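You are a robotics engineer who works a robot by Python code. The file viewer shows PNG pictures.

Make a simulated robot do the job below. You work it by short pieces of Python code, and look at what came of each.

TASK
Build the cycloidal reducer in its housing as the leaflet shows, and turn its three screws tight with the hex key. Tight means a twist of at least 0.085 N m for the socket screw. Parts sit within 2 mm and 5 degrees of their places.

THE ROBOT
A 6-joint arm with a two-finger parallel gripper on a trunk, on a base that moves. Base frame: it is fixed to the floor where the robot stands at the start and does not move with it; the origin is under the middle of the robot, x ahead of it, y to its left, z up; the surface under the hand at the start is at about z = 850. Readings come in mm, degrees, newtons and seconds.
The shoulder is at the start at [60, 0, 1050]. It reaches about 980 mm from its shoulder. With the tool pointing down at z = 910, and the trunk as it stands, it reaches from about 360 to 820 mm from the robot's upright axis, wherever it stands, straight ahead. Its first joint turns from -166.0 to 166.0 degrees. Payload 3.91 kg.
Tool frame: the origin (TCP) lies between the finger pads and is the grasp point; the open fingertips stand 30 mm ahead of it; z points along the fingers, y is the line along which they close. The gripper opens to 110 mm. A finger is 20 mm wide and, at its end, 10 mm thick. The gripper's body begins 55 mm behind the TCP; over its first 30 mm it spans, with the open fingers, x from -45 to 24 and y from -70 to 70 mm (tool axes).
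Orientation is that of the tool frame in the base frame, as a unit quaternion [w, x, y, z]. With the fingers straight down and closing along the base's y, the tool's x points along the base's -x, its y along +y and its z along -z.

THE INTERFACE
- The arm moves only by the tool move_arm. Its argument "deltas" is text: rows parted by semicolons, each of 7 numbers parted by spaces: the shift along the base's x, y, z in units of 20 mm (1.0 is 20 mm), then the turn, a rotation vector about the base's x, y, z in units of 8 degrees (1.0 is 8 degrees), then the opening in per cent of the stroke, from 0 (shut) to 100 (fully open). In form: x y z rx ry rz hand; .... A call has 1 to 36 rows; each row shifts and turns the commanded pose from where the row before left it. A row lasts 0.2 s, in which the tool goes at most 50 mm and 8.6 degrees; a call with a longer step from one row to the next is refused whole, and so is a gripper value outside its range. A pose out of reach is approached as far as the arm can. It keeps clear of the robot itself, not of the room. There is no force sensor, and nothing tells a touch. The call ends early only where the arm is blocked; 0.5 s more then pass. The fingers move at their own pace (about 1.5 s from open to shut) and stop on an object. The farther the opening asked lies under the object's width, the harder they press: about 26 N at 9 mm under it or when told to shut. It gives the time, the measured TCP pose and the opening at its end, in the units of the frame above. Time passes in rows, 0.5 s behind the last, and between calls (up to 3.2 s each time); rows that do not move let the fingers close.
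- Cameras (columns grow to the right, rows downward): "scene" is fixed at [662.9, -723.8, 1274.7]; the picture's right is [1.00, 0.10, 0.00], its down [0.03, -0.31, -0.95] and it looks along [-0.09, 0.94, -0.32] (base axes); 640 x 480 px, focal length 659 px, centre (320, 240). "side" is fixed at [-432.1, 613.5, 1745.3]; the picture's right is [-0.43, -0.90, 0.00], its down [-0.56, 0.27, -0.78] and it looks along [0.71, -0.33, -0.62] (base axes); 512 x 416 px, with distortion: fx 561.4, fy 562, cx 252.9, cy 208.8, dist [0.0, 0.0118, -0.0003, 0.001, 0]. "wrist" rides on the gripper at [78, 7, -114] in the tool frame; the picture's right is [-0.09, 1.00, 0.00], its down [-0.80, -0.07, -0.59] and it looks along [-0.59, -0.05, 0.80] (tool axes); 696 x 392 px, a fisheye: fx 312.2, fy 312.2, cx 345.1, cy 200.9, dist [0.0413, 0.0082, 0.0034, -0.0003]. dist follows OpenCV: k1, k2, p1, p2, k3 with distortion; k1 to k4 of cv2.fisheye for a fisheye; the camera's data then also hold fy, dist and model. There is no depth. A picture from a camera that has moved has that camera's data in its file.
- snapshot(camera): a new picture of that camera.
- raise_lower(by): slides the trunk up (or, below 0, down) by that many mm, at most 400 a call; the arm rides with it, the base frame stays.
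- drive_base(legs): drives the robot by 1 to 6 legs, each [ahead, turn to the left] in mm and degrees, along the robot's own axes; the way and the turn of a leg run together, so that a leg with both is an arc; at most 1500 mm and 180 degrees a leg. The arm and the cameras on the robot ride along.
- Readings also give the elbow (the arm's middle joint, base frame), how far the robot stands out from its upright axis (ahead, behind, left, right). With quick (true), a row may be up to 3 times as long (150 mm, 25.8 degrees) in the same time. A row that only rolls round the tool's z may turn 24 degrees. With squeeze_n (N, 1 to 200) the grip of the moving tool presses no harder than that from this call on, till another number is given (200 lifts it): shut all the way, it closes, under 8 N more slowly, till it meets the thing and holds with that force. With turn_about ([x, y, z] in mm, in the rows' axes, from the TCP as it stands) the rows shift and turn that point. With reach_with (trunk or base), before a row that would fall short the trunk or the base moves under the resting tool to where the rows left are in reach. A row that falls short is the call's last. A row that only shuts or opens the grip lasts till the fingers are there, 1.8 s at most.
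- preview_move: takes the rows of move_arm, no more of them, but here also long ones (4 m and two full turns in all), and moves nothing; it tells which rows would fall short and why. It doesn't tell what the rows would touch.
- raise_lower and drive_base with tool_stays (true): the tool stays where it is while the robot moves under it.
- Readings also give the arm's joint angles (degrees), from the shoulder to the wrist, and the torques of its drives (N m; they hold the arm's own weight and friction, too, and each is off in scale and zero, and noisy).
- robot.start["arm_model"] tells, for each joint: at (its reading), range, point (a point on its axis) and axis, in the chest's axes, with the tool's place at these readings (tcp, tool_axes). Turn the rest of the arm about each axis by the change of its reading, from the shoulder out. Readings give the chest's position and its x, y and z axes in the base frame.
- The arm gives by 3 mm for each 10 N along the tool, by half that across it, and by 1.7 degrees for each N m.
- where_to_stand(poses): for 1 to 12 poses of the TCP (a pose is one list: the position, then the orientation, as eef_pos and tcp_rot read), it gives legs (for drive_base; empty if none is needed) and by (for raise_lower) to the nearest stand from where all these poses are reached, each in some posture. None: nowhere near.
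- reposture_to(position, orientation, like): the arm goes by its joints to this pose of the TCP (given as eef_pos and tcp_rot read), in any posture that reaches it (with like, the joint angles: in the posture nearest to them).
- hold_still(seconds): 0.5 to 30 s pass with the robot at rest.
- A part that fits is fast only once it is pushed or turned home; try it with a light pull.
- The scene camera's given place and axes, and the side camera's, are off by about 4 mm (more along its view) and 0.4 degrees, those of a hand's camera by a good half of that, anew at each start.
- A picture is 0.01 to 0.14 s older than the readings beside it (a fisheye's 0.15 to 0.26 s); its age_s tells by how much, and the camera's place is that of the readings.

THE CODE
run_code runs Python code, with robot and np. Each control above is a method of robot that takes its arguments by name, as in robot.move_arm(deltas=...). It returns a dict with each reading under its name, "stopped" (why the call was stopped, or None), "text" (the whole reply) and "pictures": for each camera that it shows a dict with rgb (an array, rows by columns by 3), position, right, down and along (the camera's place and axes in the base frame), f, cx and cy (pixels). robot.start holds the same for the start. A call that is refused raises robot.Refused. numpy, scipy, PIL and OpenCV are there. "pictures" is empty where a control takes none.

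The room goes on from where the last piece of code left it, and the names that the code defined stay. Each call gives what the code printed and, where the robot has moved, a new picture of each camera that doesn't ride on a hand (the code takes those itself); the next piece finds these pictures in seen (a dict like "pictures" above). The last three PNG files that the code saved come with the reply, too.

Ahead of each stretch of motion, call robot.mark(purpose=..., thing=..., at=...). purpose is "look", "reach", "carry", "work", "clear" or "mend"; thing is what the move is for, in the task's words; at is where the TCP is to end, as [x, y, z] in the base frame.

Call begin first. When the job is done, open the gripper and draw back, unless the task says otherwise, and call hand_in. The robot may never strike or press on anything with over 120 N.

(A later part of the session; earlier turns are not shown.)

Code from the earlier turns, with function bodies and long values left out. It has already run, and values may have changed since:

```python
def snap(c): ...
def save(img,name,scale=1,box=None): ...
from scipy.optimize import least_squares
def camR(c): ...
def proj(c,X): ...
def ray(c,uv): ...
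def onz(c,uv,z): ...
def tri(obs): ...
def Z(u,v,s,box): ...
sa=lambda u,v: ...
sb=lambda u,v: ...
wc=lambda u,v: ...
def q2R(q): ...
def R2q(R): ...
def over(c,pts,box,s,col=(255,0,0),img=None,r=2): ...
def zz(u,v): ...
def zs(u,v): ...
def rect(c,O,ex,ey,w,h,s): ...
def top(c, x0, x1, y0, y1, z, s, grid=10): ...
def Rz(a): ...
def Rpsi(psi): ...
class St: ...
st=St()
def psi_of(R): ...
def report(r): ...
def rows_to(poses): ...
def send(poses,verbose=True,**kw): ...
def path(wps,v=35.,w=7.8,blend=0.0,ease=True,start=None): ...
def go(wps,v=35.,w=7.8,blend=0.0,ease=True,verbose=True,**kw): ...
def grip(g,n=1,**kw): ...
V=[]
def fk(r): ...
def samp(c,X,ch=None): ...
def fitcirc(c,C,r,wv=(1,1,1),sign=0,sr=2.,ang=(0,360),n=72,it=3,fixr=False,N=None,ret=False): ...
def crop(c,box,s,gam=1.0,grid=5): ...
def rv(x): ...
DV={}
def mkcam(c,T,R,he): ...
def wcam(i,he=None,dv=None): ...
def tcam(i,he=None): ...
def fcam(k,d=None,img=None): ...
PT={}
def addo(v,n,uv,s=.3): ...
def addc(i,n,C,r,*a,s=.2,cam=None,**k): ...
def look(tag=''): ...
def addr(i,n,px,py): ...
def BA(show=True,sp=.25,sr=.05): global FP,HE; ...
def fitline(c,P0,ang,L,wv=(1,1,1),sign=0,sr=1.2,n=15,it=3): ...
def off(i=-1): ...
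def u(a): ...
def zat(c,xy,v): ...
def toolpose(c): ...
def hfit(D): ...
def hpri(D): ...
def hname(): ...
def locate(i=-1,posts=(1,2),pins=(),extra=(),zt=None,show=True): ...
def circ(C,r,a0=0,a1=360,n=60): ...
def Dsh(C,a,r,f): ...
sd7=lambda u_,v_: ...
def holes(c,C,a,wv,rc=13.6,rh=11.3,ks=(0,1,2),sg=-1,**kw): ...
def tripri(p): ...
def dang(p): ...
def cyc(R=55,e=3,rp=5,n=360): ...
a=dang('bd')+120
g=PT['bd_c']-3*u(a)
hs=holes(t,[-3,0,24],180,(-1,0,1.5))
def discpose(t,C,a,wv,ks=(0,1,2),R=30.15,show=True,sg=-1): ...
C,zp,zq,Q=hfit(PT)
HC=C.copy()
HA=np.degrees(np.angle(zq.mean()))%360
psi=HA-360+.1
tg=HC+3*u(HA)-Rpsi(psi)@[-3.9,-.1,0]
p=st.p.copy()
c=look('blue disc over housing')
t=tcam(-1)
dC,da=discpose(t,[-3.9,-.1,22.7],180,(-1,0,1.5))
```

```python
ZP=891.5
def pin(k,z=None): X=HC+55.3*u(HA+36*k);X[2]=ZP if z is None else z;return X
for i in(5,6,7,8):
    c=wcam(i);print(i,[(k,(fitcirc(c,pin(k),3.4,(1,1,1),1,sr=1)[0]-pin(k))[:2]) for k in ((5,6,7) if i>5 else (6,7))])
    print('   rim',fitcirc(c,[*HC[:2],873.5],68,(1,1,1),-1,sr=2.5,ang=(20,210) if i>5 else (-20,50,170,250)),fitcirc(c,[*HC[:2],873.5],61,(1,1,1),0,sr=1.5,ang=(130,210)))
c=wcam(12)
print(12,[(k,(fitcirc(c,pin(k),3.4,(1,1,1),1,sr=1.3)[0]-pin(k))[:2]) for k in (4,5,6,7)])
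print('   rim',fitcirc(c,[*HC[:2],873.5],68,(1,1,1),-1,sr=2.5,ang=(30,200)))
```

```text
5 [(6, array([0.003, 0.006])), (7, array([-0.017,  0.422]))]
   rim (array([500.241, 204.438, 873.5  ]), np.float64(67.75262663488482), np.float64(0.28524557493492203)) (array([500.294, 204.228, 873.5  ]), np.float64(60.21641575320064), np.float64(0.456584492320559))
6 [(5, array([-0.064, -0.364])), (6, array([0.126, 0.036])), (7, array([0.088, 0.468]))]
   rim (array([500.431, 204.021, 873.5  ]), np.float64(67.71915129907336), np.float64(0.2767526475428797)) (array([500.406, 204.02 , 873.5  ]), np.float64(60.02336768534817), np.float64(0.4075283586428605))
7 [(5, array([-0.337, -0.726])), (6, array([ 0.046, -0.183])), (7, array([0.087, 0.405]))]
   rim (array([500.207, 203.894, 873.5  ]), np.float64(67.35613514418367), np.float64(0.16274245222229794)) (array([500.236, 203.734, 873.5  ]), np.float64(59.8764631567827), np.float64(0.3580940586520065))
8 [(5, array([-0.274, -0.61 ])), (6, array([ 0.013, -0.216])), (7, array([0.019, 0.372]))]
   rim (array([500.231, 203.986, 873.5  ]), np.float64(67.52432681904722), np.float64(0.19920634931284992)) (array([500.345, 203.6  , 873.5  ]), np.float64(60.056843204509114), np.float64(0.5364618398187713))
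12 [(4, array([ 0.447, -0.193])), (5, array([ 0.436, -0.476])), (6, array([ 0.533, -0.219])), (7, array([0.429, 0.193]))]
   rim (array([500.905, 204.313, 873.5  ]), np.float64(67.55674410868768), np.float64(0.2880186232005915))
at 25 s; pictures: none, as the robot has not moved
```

```python
PINB={4:[-.1,-.3,0],5:[-.15,-.5,0],6:[.05,-.1,0],7:[.05,.4,0]}
def locate(i=-1,posts=(1,2),pins=(5,6,7),rim=(30,200),extra=(),show=True):
    i=i%len(V)
    for it in range(2):
        c=wcam(i);ob=[]
        L=[('P%d'%k,PT['P%d'%k],3.3,(1,1,1),-1,dict(sr=1.4),.25) for k in posts]+[('pin%d'%k,pin(k)+PINB.get(k,0),3.4,(1,1,1),1,dict(sr=1.2),.3) for k in pins]
        if rim: L.append(('rim',np.array([HC[0]-.1,HC[1]+.2,873.5]),67.6,(1,1,1),-1,dict(sr=2.,ang=rim,fixr=True),.25))
        for n,X,r_,wv,sg,kw,s_ in L+list(extra):
            C2,r2,e=fitcirc(c,X,r_,wv,sg,**kw);ob.append((np.array(X,float),proj(c,C2)[0],s_))
            if show and it: print('  ',n,(C2-X)[:2],round(r2,2),round(e,2),end=';')
        def res(d):
            cc=wcam(i,None,d);return np.concatenate([((proj(cc,X)[0]-uv)/s) for X,uv,s in ob]+[d/np.array([.7,.7,.5,.08,.08,.1])])
        s=least_squares(res,DV.get(i,np.zeros(6)),loss='soft_l1',f_scale=2);DV[i]=s.x
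    c=wcam(i)
    if show: print('\nlocated',i,'dv',s.x,'T',c['T'],'off',c['T']-V[i]['cp'],'psi %.2f'%psi_of(c['Rt']),'cost %.1f'%s.cost)
    return c
def hframe(X): d=np.array(X)-HC; return np.array([d@u(HA),d@u(HA+90),X[2]])
r=go([([st.p[0]+.3,st.p[1]-.3,926.5],None,93)],v=6)
look('blue disc above pins');c=locate(posts=(1,2));dC,da=discpose(tcam(-1),dC,da,(-1,0,1.5))
print('disc centre in housing',hframe(c['T']+c['Rt']@dC),'turn',psi_of(c['Rt'])-(da-180)+360-HA)
save(crop(c,(220,20,470,245),6,.7),'a.png')
```

```text
t 25.7 pos [501.3, 203.4, 926.5] cmd [500.414 204.332 926.5  ] err [ 0.886 -0.932  0.   ] rot err [ 0.221  0.129 -0.127] psi -66.3 w 102.7 stopped None
   j [-24.8, 27.3, 0.0, 112.3, 0.3, 40.5, 90.8] tq [-0.32, -16.46, 0.84, -6.5, 0.18, -0.12, 0.04] chest [-0.0, 0.5, 1049.1]
view 13 blue disc above pins T [500.464 203.992 925.901] T-cmd [ 0.05  -0.341 -0.599] read-T [ 0.836 -0.592  0.599] rot-cmd [ 0.117  0.1   -0.038]
   P1 [-0.148 -0.011] 3.13 0.2;   P2 [0.133 0.105] 3.34 0.38;   pin5 [-0.101 -0.07 ] 3.26 0.08;   pin6 [0.041 0.021] 3.32 0.06;   pin7 [-0.066  0.077] 3.2 0.17;   rim [-0.001  0.121] 67.6 0.28;
located 13 dv [-0.487  0.832  0.772 -0.     0.01  -0.02 ] T [499.977 204.823 926.674] off [-0.437  0.491  0.174] psi -66.26 cost 3.6
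disc [-4.219 -0.1   23.34 ] ang 180.18 res [-0.582 -0.162  0.192  0.019  0.173  0.072  0.226  0.068] [np.float64(13.66), np.float64(11.13), np.float64(11.17), np.float64(11.19)]
disc centre in housing [  3.027  -0.075 903.323] turn -0.1380468730989719
at 26 s; pictures: scene, side, a.png
```

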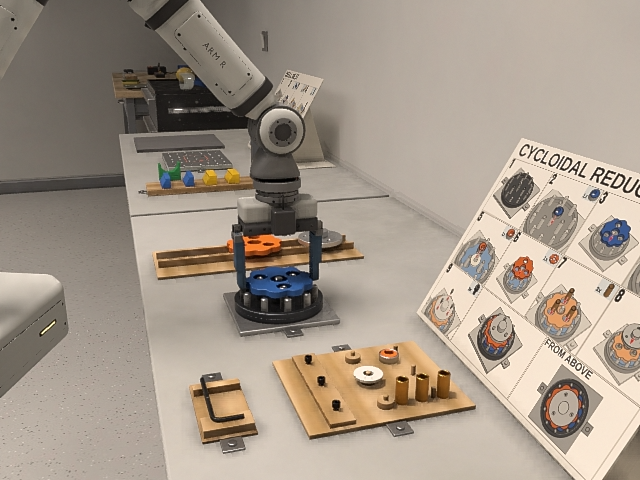

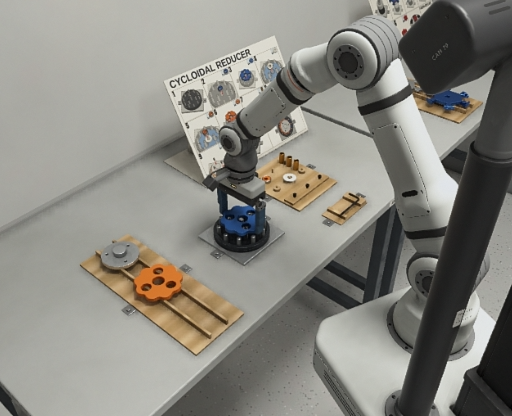

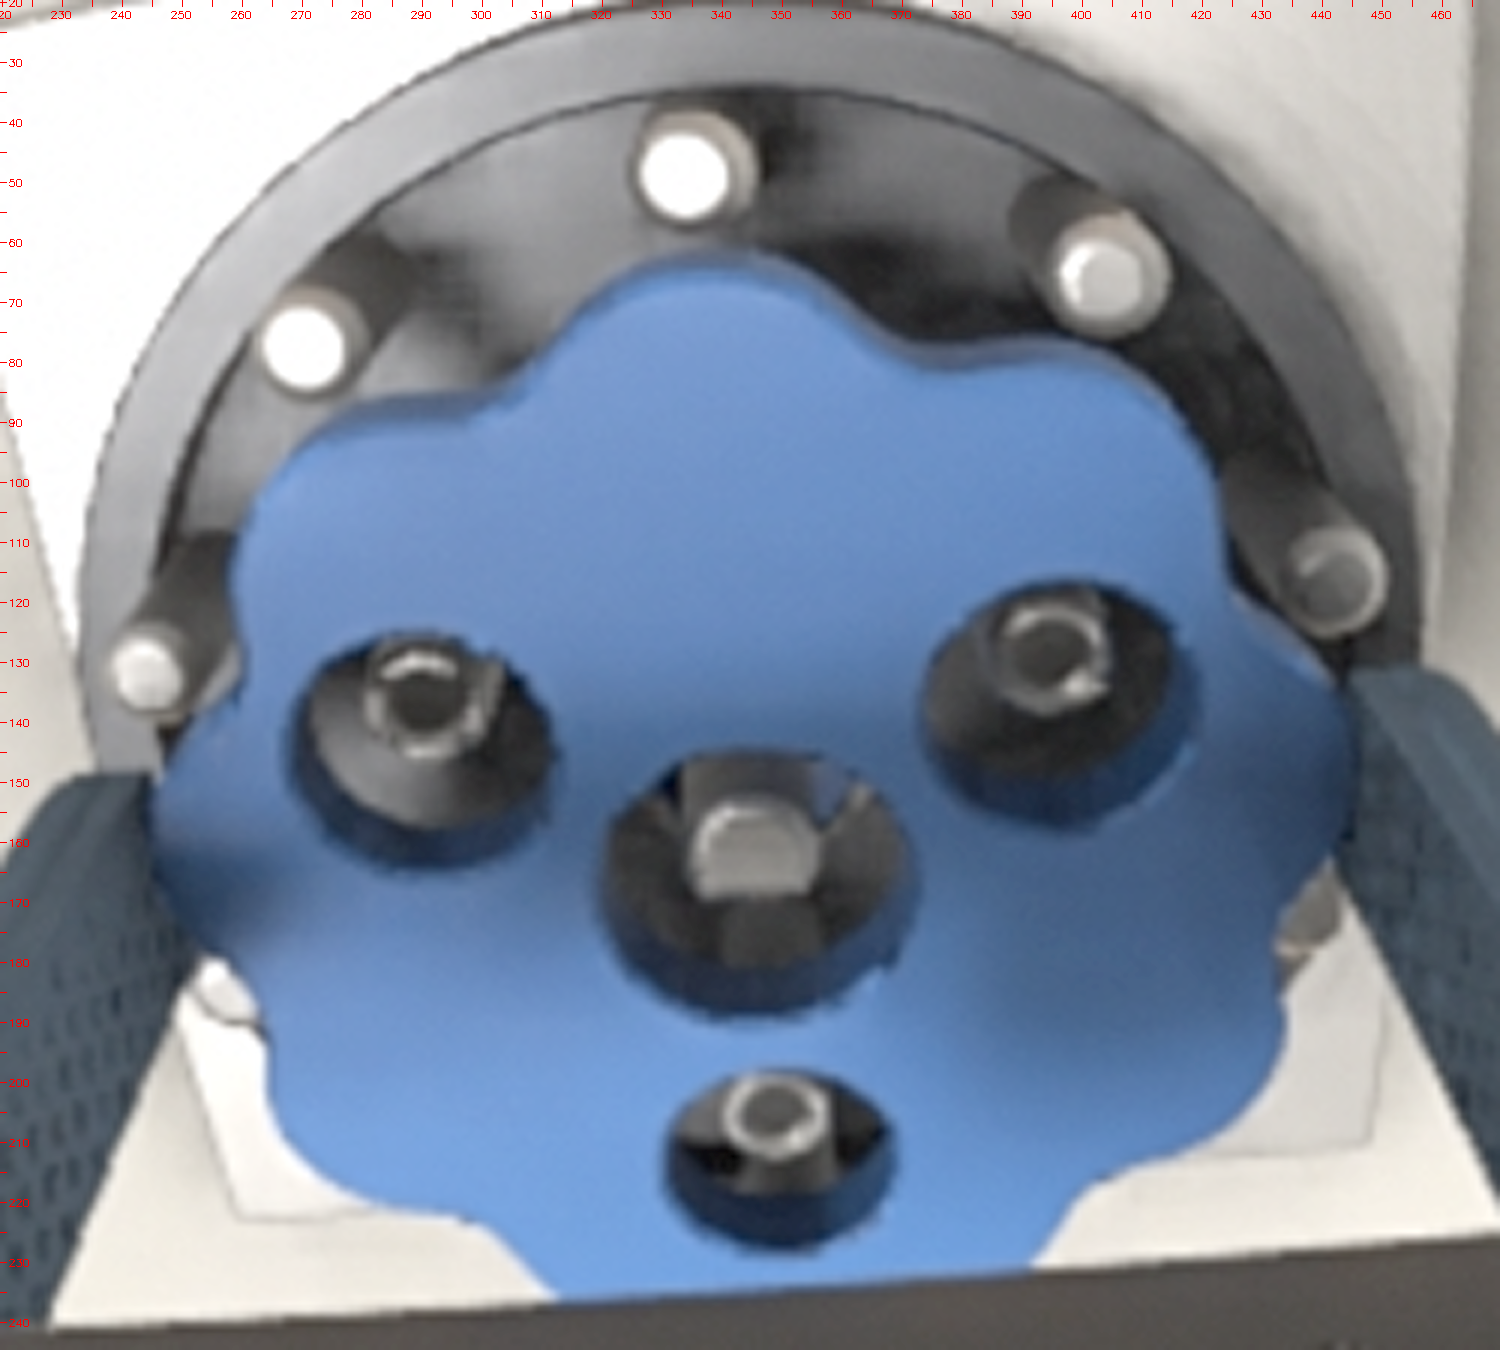

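```python
r=go([([st.p[0],st.p[1],903.5],None,93)],v=4)
look('blue disc lowered');c=locate(posts=(1,2));dC2,da2=discpose(tcam(-1),dC,da,(-1,0,1.5))
print('disc centre in housing',hframe(c['T']+c['Rt']@dC2))
save(crop(c,(220,20,470,245),6,.7),'a.png')
```

```text
t 27.6 pos [498.7, 204.1, 904.2] cmd [500.414 204.332 903.5  ] err [-1.714 -0.232  0.7  ] rot err [ 0.317  0.067 -0.127] psi -66.3 w 102.7 stopped None
   j [-24.8, 29.5, 0.0, 112.9, 0.2, 37.6, 90.9] tq [0.06, -17.12, 0.91, -6.3, 0.32, -0.07, -0.03] chest [-0.1, 0.5, 1049.1]
view 14 blue disc lowered T [499.838 204.065 904.407] T-cmd [-0.576 -0.268  0.907] read-T [-1.138  0.035 -0.207] rot-cmd [ 0.135  0.023 -0.054]
   P1 [-0.113  0.033] 3.21 0.24;   P2 [0.339 0.596] 3.51 0.36;   pin5 [-0.038 -0.128] 3.24 0.11;   pin6 [ 0.004 -0.085] 3.21 0.13;   pin7 [-0.402 -0.005] 3.18 0.55;   rim [-0.049  0.068] 67.6 0.3;
located 14 dv [-0.006  0.384  1.366  0.006 -0.004  0.007] T [499.831 204.448 905.774] off [-0.583  0.116  2.274] psi -66.25 cost 15.4
disc [-4.307 -0.032 22.95 ] ang 180.36 res [-0.11  -0.132  0.118  0.109  0.033 -0.047 -0.03   0.081] [np.float64(13.95), np.float64(11.33), np.float64(11.4), np.float64(11.48)]
disc centre in housing [  3.407  -0.252 882.814]
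at 28 s; pictures: scene, side, a.png
```

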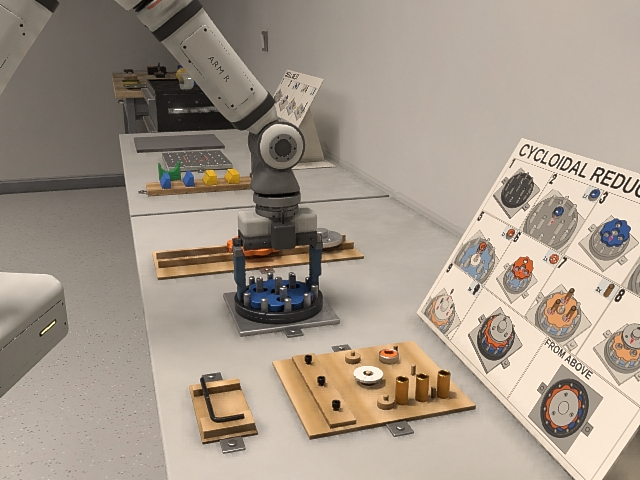

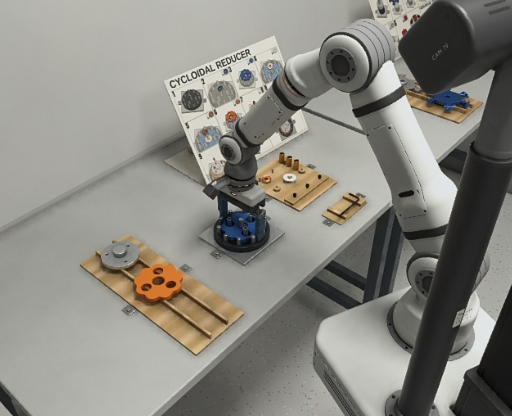

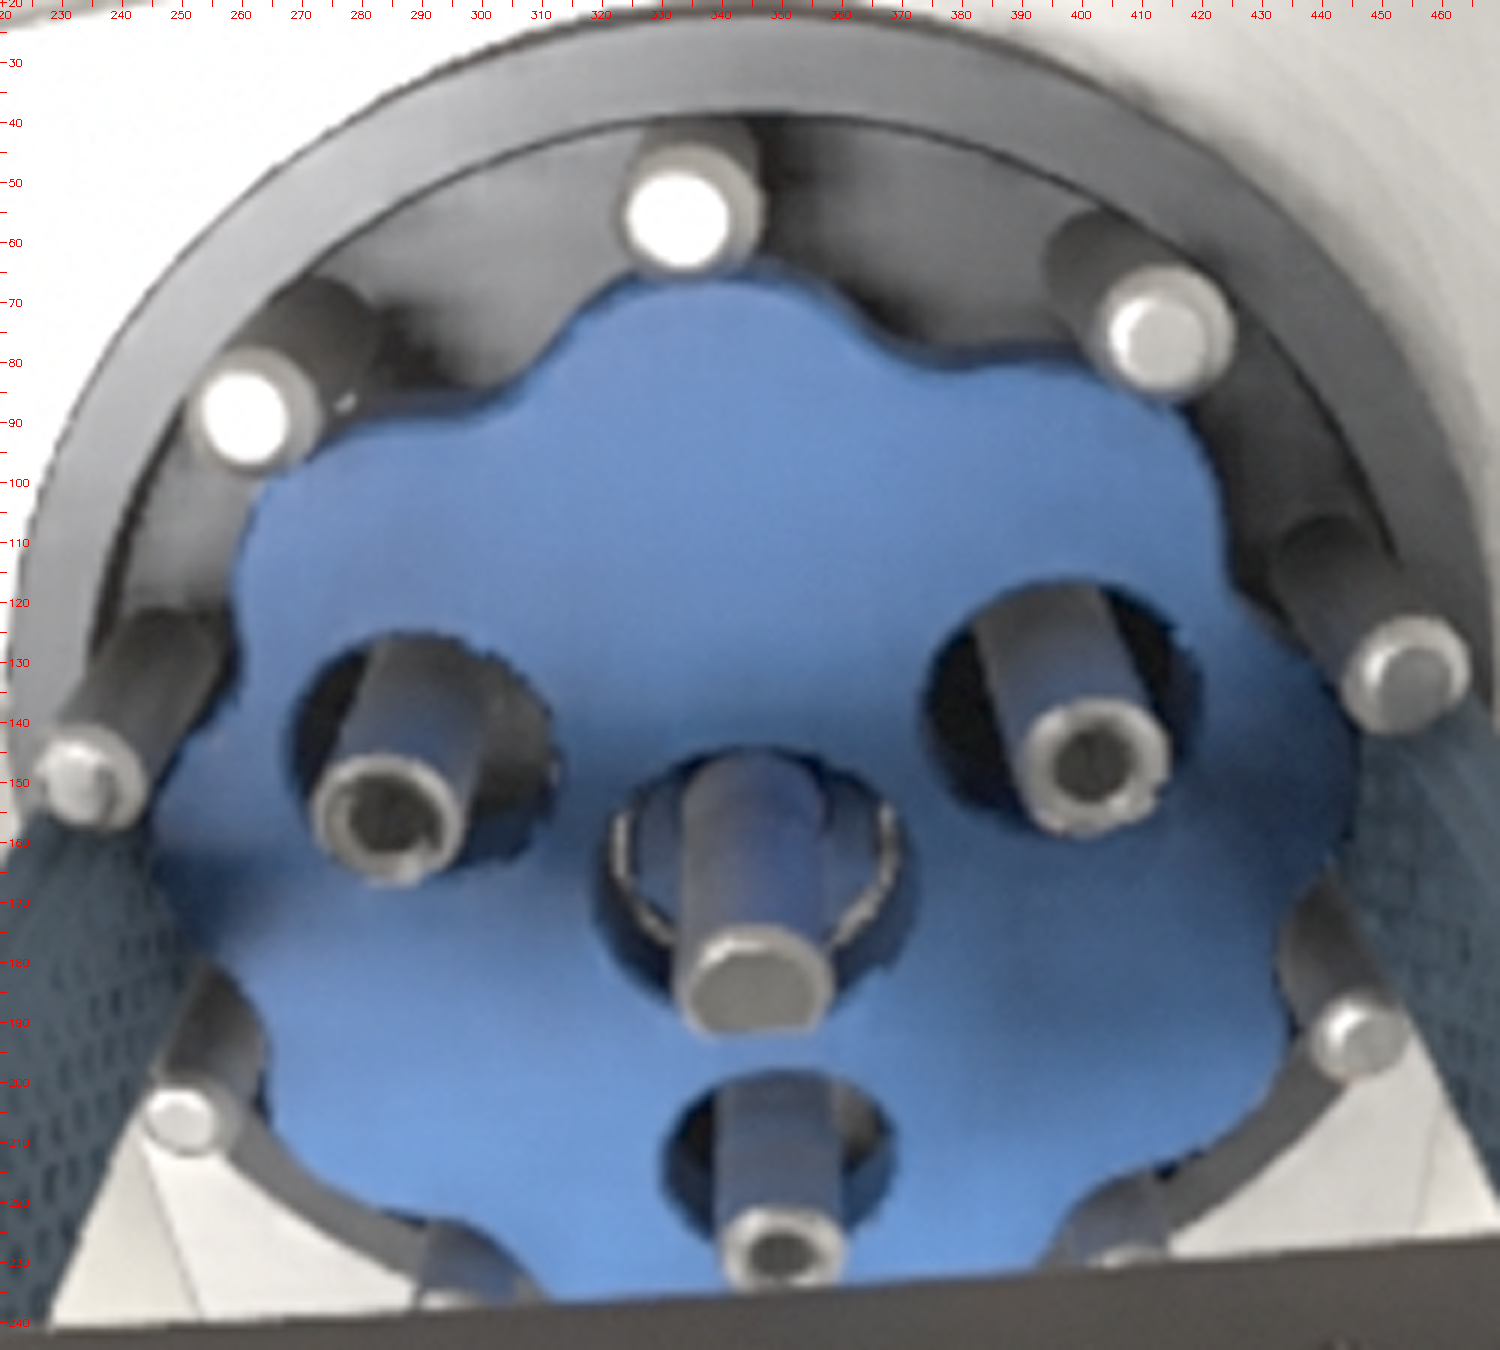

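```python
p=st.p+[0,0,-1.5]
r=send([(p,st.R,93),(p,st.R,93),(p,st.R,107.5)])
look('blue disc released');c=wcam(-1)
dC2,da2=discpose(tcam(-1),dC+[0,0,6.5],da,(-1,0,1.5),ks=(1,2))
print('disc centre in housing',hframe(c['T']+c['Rt']@dC2))
save(crop(c,(220,20,470,245),6,.7),'a.png');save(crop(V[-1]['S'],(225,255,335,330),10,.7),'b.png')
```

```text
t 28.6 pos [498.8, 204.1, 904.1] cmd [500.414 204.332 902.   ] err [-1.614 -0.232  2.1  ] rot err [ 0.159  0.033 -0.127] psi -66.3 w 107.5 stopped None
   j [-24.9, 29.5, 0.0, 112.9, 0.2, 37.6, 91.0] tq [-0.09, -14.77, 0.95, -5.53, 0.15, -0.06, 0.05] chest [-0.2, 0.5, 1049.2]
view 15 blue disc released T [499.807 204.23  904.155] T-cmd [-0.607 -0.103  2.155] read-T [-1.007 -0.13  -0.055] rot-cmd [ 0.087  0.006 -0.051]
disc [-4.734  0.078 29.264] ang 179.59 res [ 0.082  0.119 -0.012 -0.08  -0.068 -0.035] [np.float64(13.99), np.float64(11.64), np.float64(11.17)]
disc centre in housing [  4.037  -0.253 874.885]
at 29 s; pictures: scene, side, a.png, b.png
```

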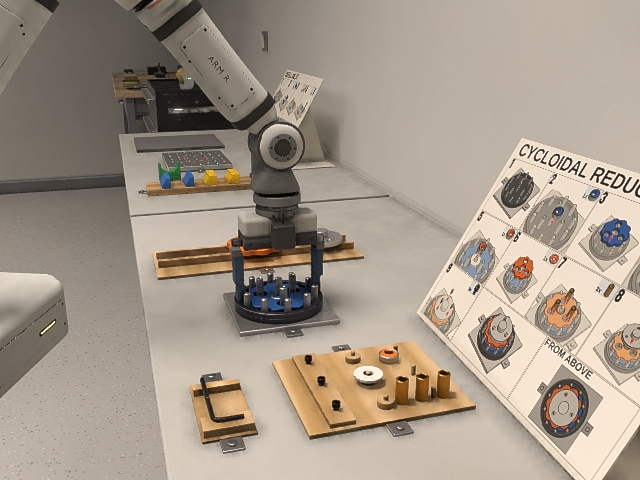

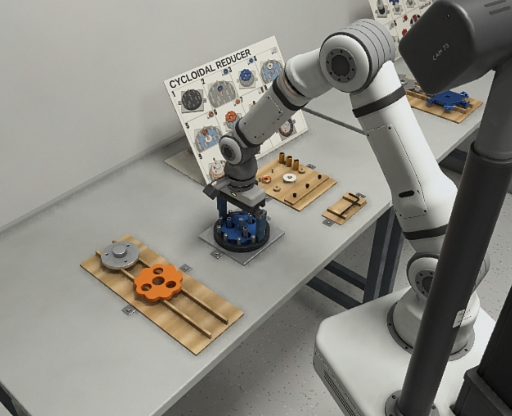

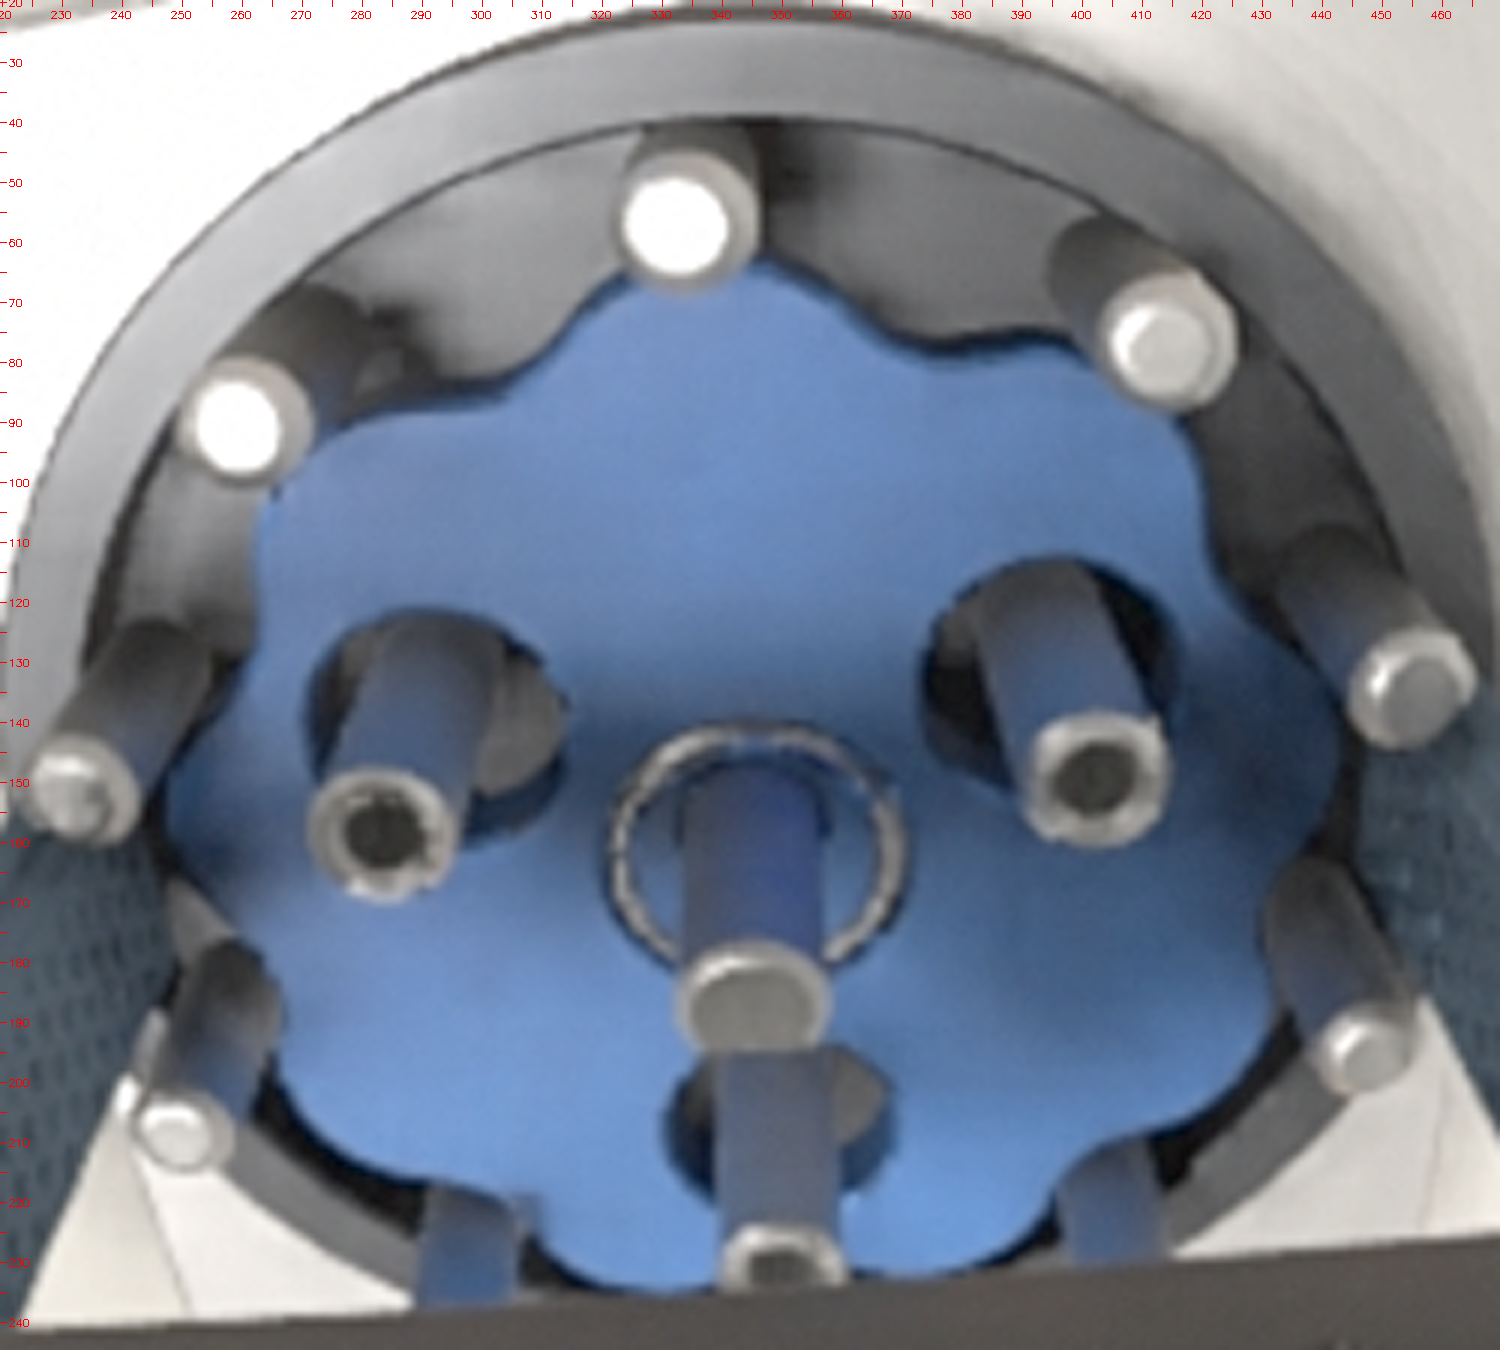

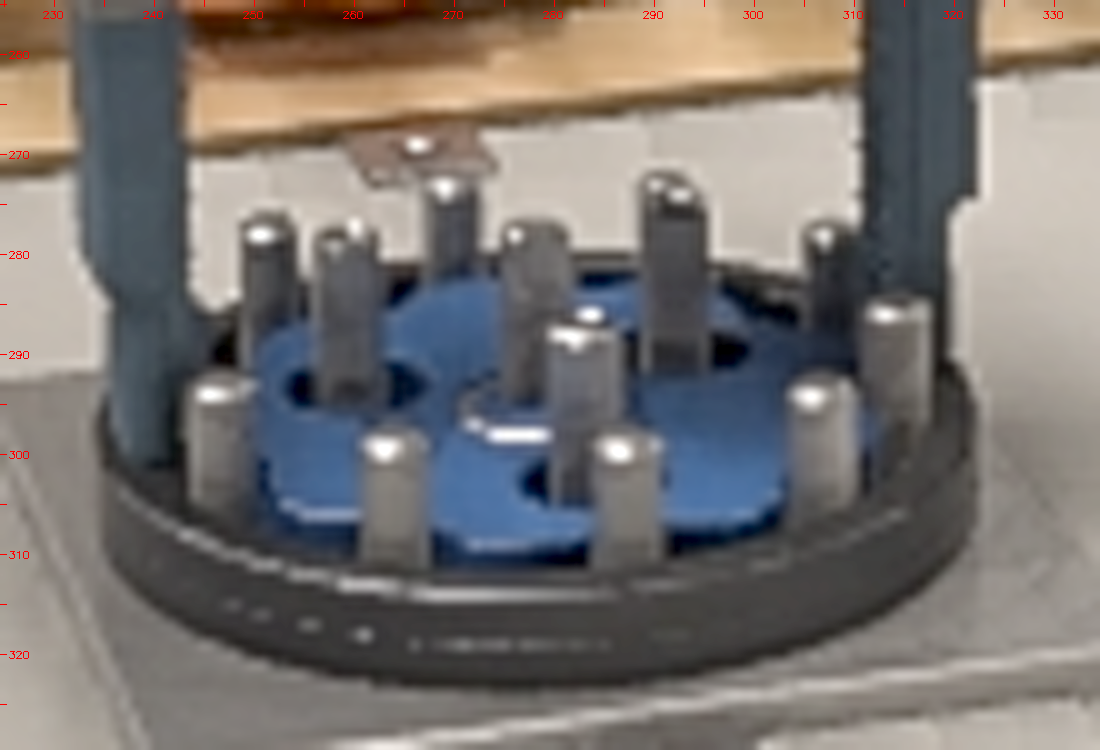

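```python
robot.mark(purpose='clear',thing='blue disc',at=[500,204,940])
p=st.p.copy();psi=HA-360
W=PT['white0'].copy();print(W)
h=W+4*u(HA);h[2]=915
poses=path([([p[0],p[1],936],None,107.5,12),(np.array([p[0]+25,p[1]-35,955]),Rpsi(psi),48),(h+[-20,28,25],None,48),(h,None,48,18)],v=35,blend=.7)
robot.mark(purpose='reach',thing='white spacer',at=[647,-9,894])
r=send(poses)
c=look('over spacer');t=tcam(-1)
print(fitcirc(c,W,6.3,(0,0,1),-1),fitcirc(c,W,18,(0,0,1),1,ang=(180,380)))
cs=fcam('S',img=V[-1]['S'])
save(np.hstack([crop(c,(280,80,410,190),7,.9),crop(cs,(340,345,395,400),14,.9)]),'a.png')
print(zat(cs,W+18*u(275),380.8),zat(cs,W+18*u(275),382.8))
```

```text
[645.77   -5.765 867.261]
t 31.8 pos [647.3, -9.8, 915.9] cmd [647.377  -9.428 915.   ] err [-0.077 -0.372  0.9  ] rot err [ 0.317  0.067 -0.027] psi -66.3 w 48.6 stopped None
   j [1.0, 39.5, 0.0, 91.4, 0.2, 49.2, 65.1] tq [0.12, -20.7, 0.79, -7.2, 0.09, -0.12, 0.03] chest [-0.0, 0.5, 1049.2]
view 16 over spacer T [647.445  -9.472 915.644] T-cmd [ 0.068 -0.044  0.644] read-T [-0.145 -0.328  0.256] rot-cmd [0.162 0.046 0.018]
(array([646.324,  -7.535, 867.261]), np.float64(6.530113491845658), np.float64(0.26308445284755777)) (array([646.283,  -7.064, 867.261]), np.float64(18.04670630857784), np.float64(0.36368426437106666))
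(np.float64(866.7), np.float64(368.35347034131)) (np.float64(864.0), np.float64(368.29091498574167))
at 32 s; pictures: scene, side, a.png
```

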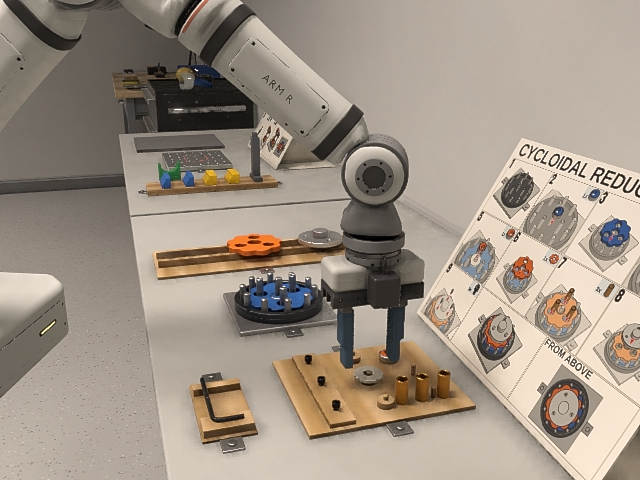

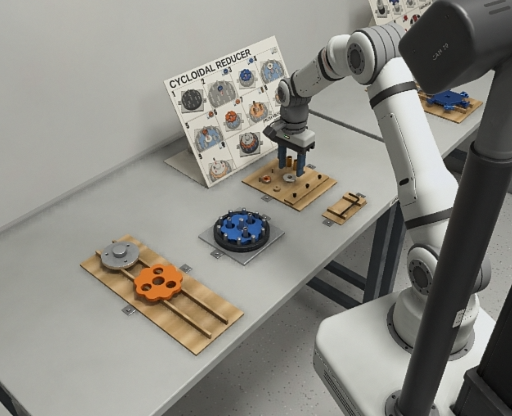

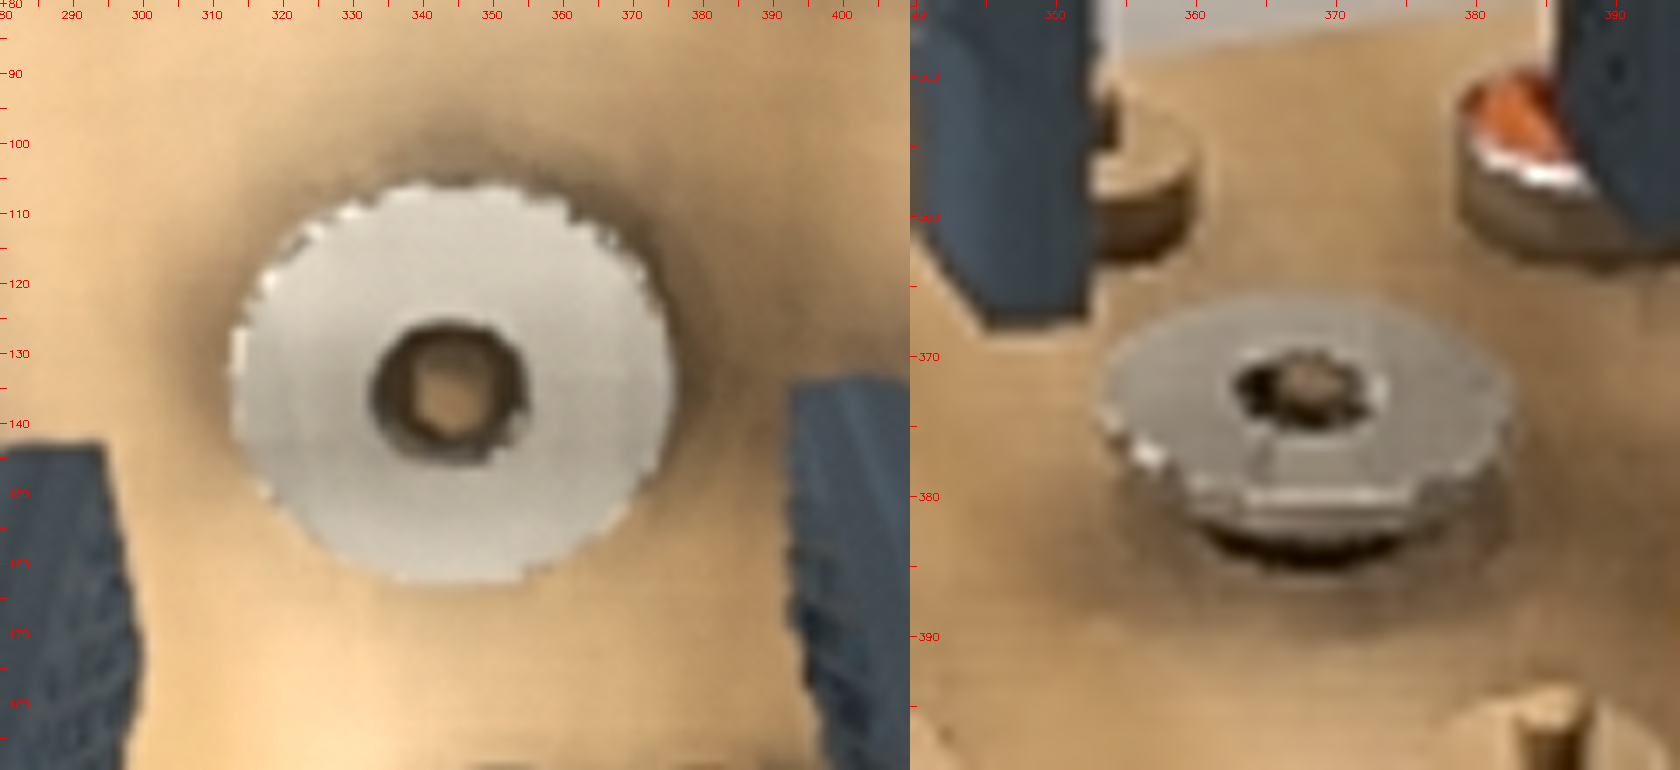

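```python
w_=np.array([646.3,-7.2,867]);d=(w_+4.2*u(HA)-c['T']);d[2]=0;print(d)
p=st.p+d;p[2]=891.5
poses=path([(p,None,48)],v=9)+[(p,st.R,26)]
r=send(poses)
look('spacer gripped');t=tcam(-1)
print(fitcirc(t,[4,0,25],6.4,(0,0,1),-1),fitcirc(t,[4,0,25],18,(0,0,1),1,ang=(-60,60,120,240)))
save(np.hstack([crop(t,(280,90,410,200),7,.9),crop(V[-1]['S'],(340,345,395,400),14,.9)]),'a.png')
```

```text
[ 0.543 -1.574  0.   ]
t 33.8 pos [649.0, -9.3, 892.5] cmd [647.92  -11.002 891.5  ] err [1.08  1.702 1.   ] rot err [ 0.159  0.033 -0.027] psi -66.3 w 34.3 stopped None
   j [1.0, 41.6, 0.0, 91.9, 0.2, 46.6, 65.2] tq [-0.07, -20.21, 0.94, -7.09, 0.14, -0.02, 0.05] chest [-0.0, 0.5, 1049.2]
view 17 spacer gripped T [648.165  -9.796 892.262] T-cmd [0.244 1.205 0.762] read-T [0.835 0.496 0.238] rot-cmd [0.105 0.01  0.019]
(array([ 4.194, -0.104, 25.   ]), np.float64(5.971295414413522), np.float64(0.39120308874508236)) (array([ 3.317, -0.329, 25.   ]), np.float64(18.37971261049324), np.float64(0.447125599593474))
at 34 s; pictures: scene, side, a.png
```

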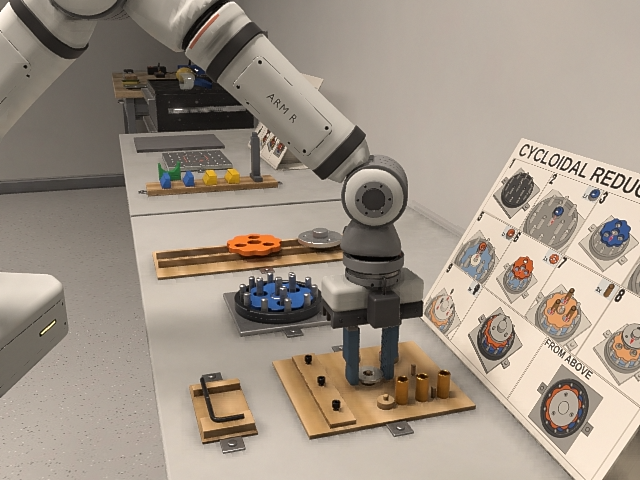

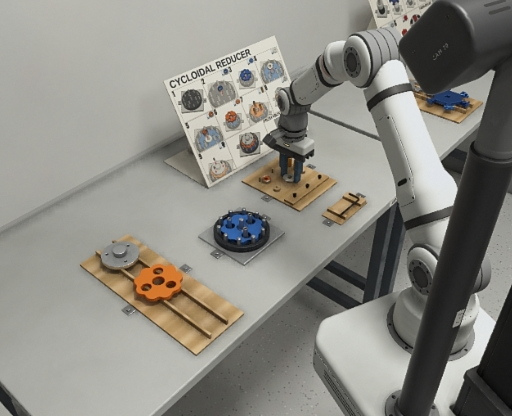

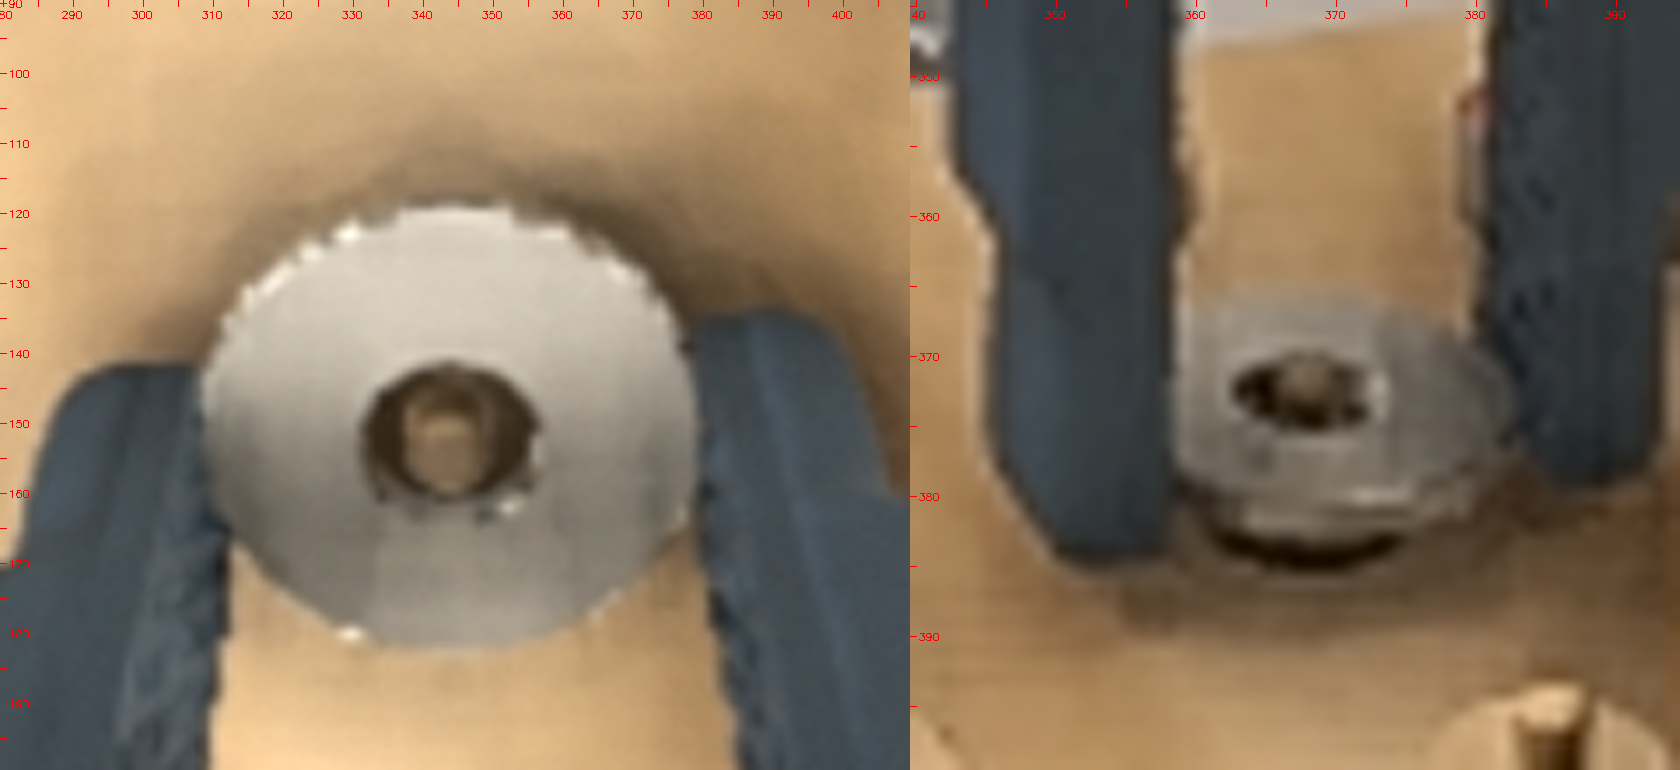

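```python
robot.mark(purpose='carry',thing='white spacer onto the shaft',at=[501.7,200.6,905])
sC=np.array([3.4,-.1,25.2]);tg=HC-Rpsi(psi)@sC;tg[2]=934.3
p=st.p.copy()
r=go([(p+[0,0,22],None,26,10),(p+[-30,40,58],None,26,28),(tg+[14,-20,16],None,26,35),(tg+[.6,0,0],None,26,12)],blend=.8)
look('spacer over shaft');c=locate(posts=(1,2));t=tcam(-1)
print(fitcirc(t,sC,6.4,(1,1,1),-1),fitcirc(t,sC,18,(1,1,1),1,ang=(-60,60,120,240)))
print('shaft in tool',c['Rt'].T@(np.array([*HC[:2],902.5])-c['T']))
save(np.hstack([crop(c,(270,70,420,200),7,.8),crop(V[-1]['S'],(255,255,305,320),14,.7)]),'a.png')
```

```text
t 37.3 pos [501.7, 202.1, 934.3] cmd [502.448 200.698 934.3  ] err [-0.748  1.402  0.   ] rot err [ 0.317  0.067 -0.027] psi -66.3 w 34.1 stopped None
   j [-24.4, 26.3, 0.0, 112.1, 0.2, 41.6, 90.5] tq [0.28, -15.34, 0.99, -7.02, 0.2, -0.06, 0.01] chest [-0.1, 0.6, 1049.1]
view 18 spacer over shaft T [501.176 201.704 934.903] T-cmd [-1.272  1.006  0.603] read-T [ 0.524  0.396 -0.603] rot-cmd [0.138 0.029 0.025]
   P1 [-0.053  0.018] 3.23 0.19;   P2 [ 0.056 -0.243] 3.49 0.09;   pin5 [-0.025  0.048] 3.33 0.08;   pin6 [-0.02   0.054] 3.44 0.11;   pin7 [0.011 0.021] 3.47 0.08;   rim [0.07  0.067] 67.6 0.2;
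located 18 dv [ 0.052 -0.394 -0.122 -0.011 -0.003 -0.043] T [501.228 201.31  934.781] off [-1.22   0.613  0.481] psi -66.32 cost 2.0
(array([ 3.454, -0.157, 25.2  ]), np.float64(6.428728293459265), np.float64(0.2981147557727832)) (array([ 3.807, -0.085, 25.2  ]), np.float64(18.51634044747305), np.float64(0.45182515853968286))
shaft in tool [ 2.518  0.205 32.287]
at 37 s; pictures: scene, side, a.png
```

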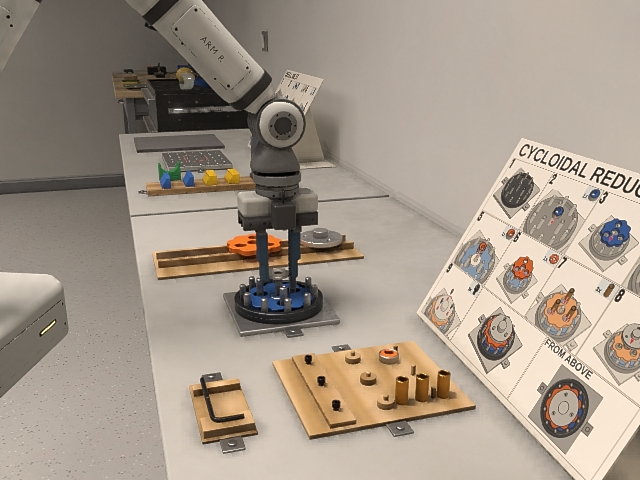

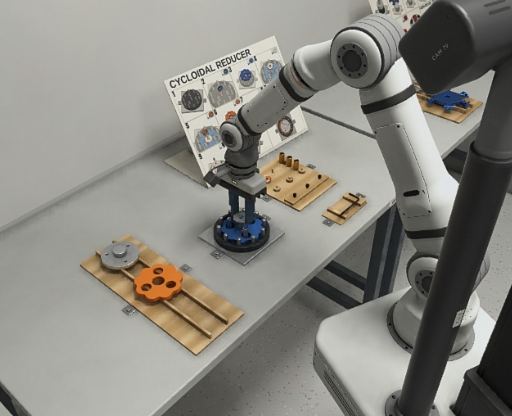

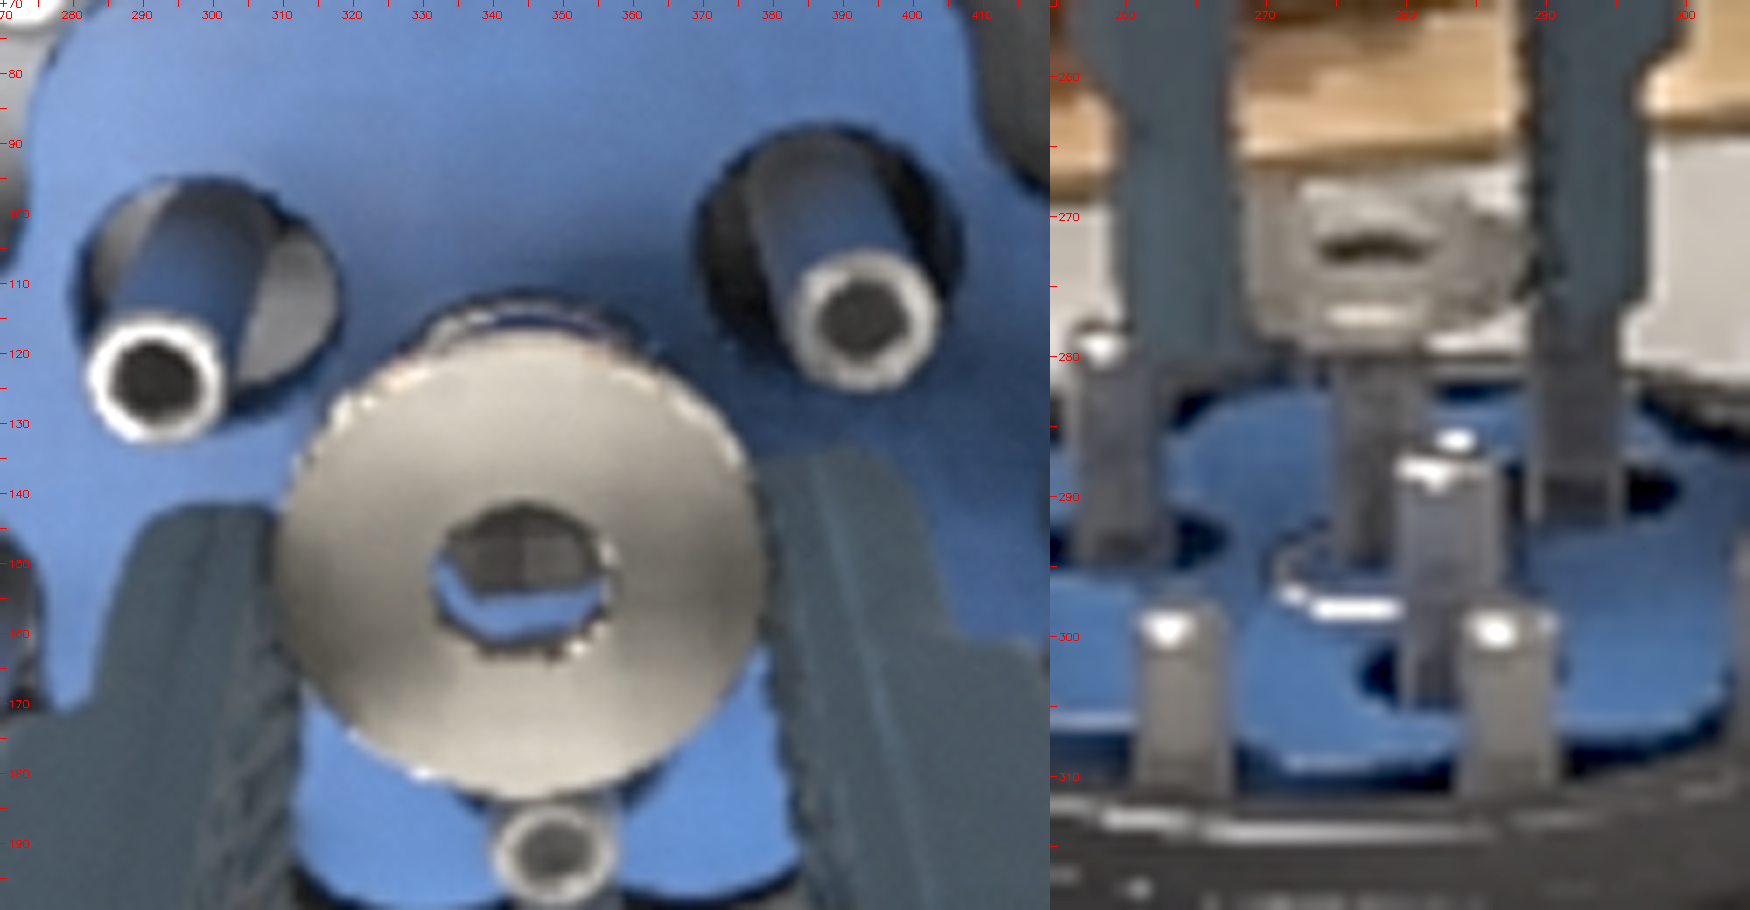

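```python
p=st.p+.55*u(HA)+.1*u(HA+90)
r=go([(p+[0,0,-2],None,26),(p+[0,0,-9],None,26)],v=3)
look('spacer entering');c=locate(posts=(1,2));t=tcam(-1)
print(fitcirc(t,sC,18,(1,1,1),1,ang=(-60,60,120,240)))
print('shaft in tool',c['Rt'].T@(np.array([*HC[:2],902.5])-c['T']))
save(np.hstack([crop(c,(270,70,420,200),7,.8),crop(V[-1]['S'],(255,255,305,320),14,.7)]),'a.png')
```

```text
t 38.7 pos [502.2, 200.7, 925.2] cmd [502.761 200.234 925.3  ] err [-0.561  0.466 -0.1  ] rot err [-0.096  0.063  0.132] psi -66.2 w 34.1 stopped None
   j [-24.4, 27.4, 0.0, 112.3, 0.0, 40.4, 90.7] tq [-1.27, -15.62, 0.95, -6.55, 0.49, -0.29, 0.07] chest [-0.1, 0.3, 1049.1]
view 19 spacer entering T [501.711 200.739 925.35 ] T-cmd [-1.05   0.505  0.05 ] read-T [ 0.489 -0.039 -0.15 ] rot-cmd [-0.025  0.062  0.061]
   P1 [-0.26   0.072] 3.14 0.29;   P2 [-0.022 -0.073] 3.43 0.16;   pin5 [-0.022  0.029] 3.3 0.09;   pin6 [0.083 0.075] 3.4 0.09;   pin7 [0.062 0.105] 3.37 0.11;   rim [ 0.12  -0.008] 67.6 0.2;
located 19 dv [-0.06   0.062  0.733  0.015  0.024 -0.023] T [501.651 200.801 926.083] off [-1.11   0.566  0.783] psi -66.27 cost 3.7
(array([ 3.76 , -0.169, 25.2  ]), np.float64(18.489420990653493), np.float64(0.40395956118026))
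shaft in tool [ 3.216  0.075 23.585]
at 39 s; pictures: scene, side, a.png
```

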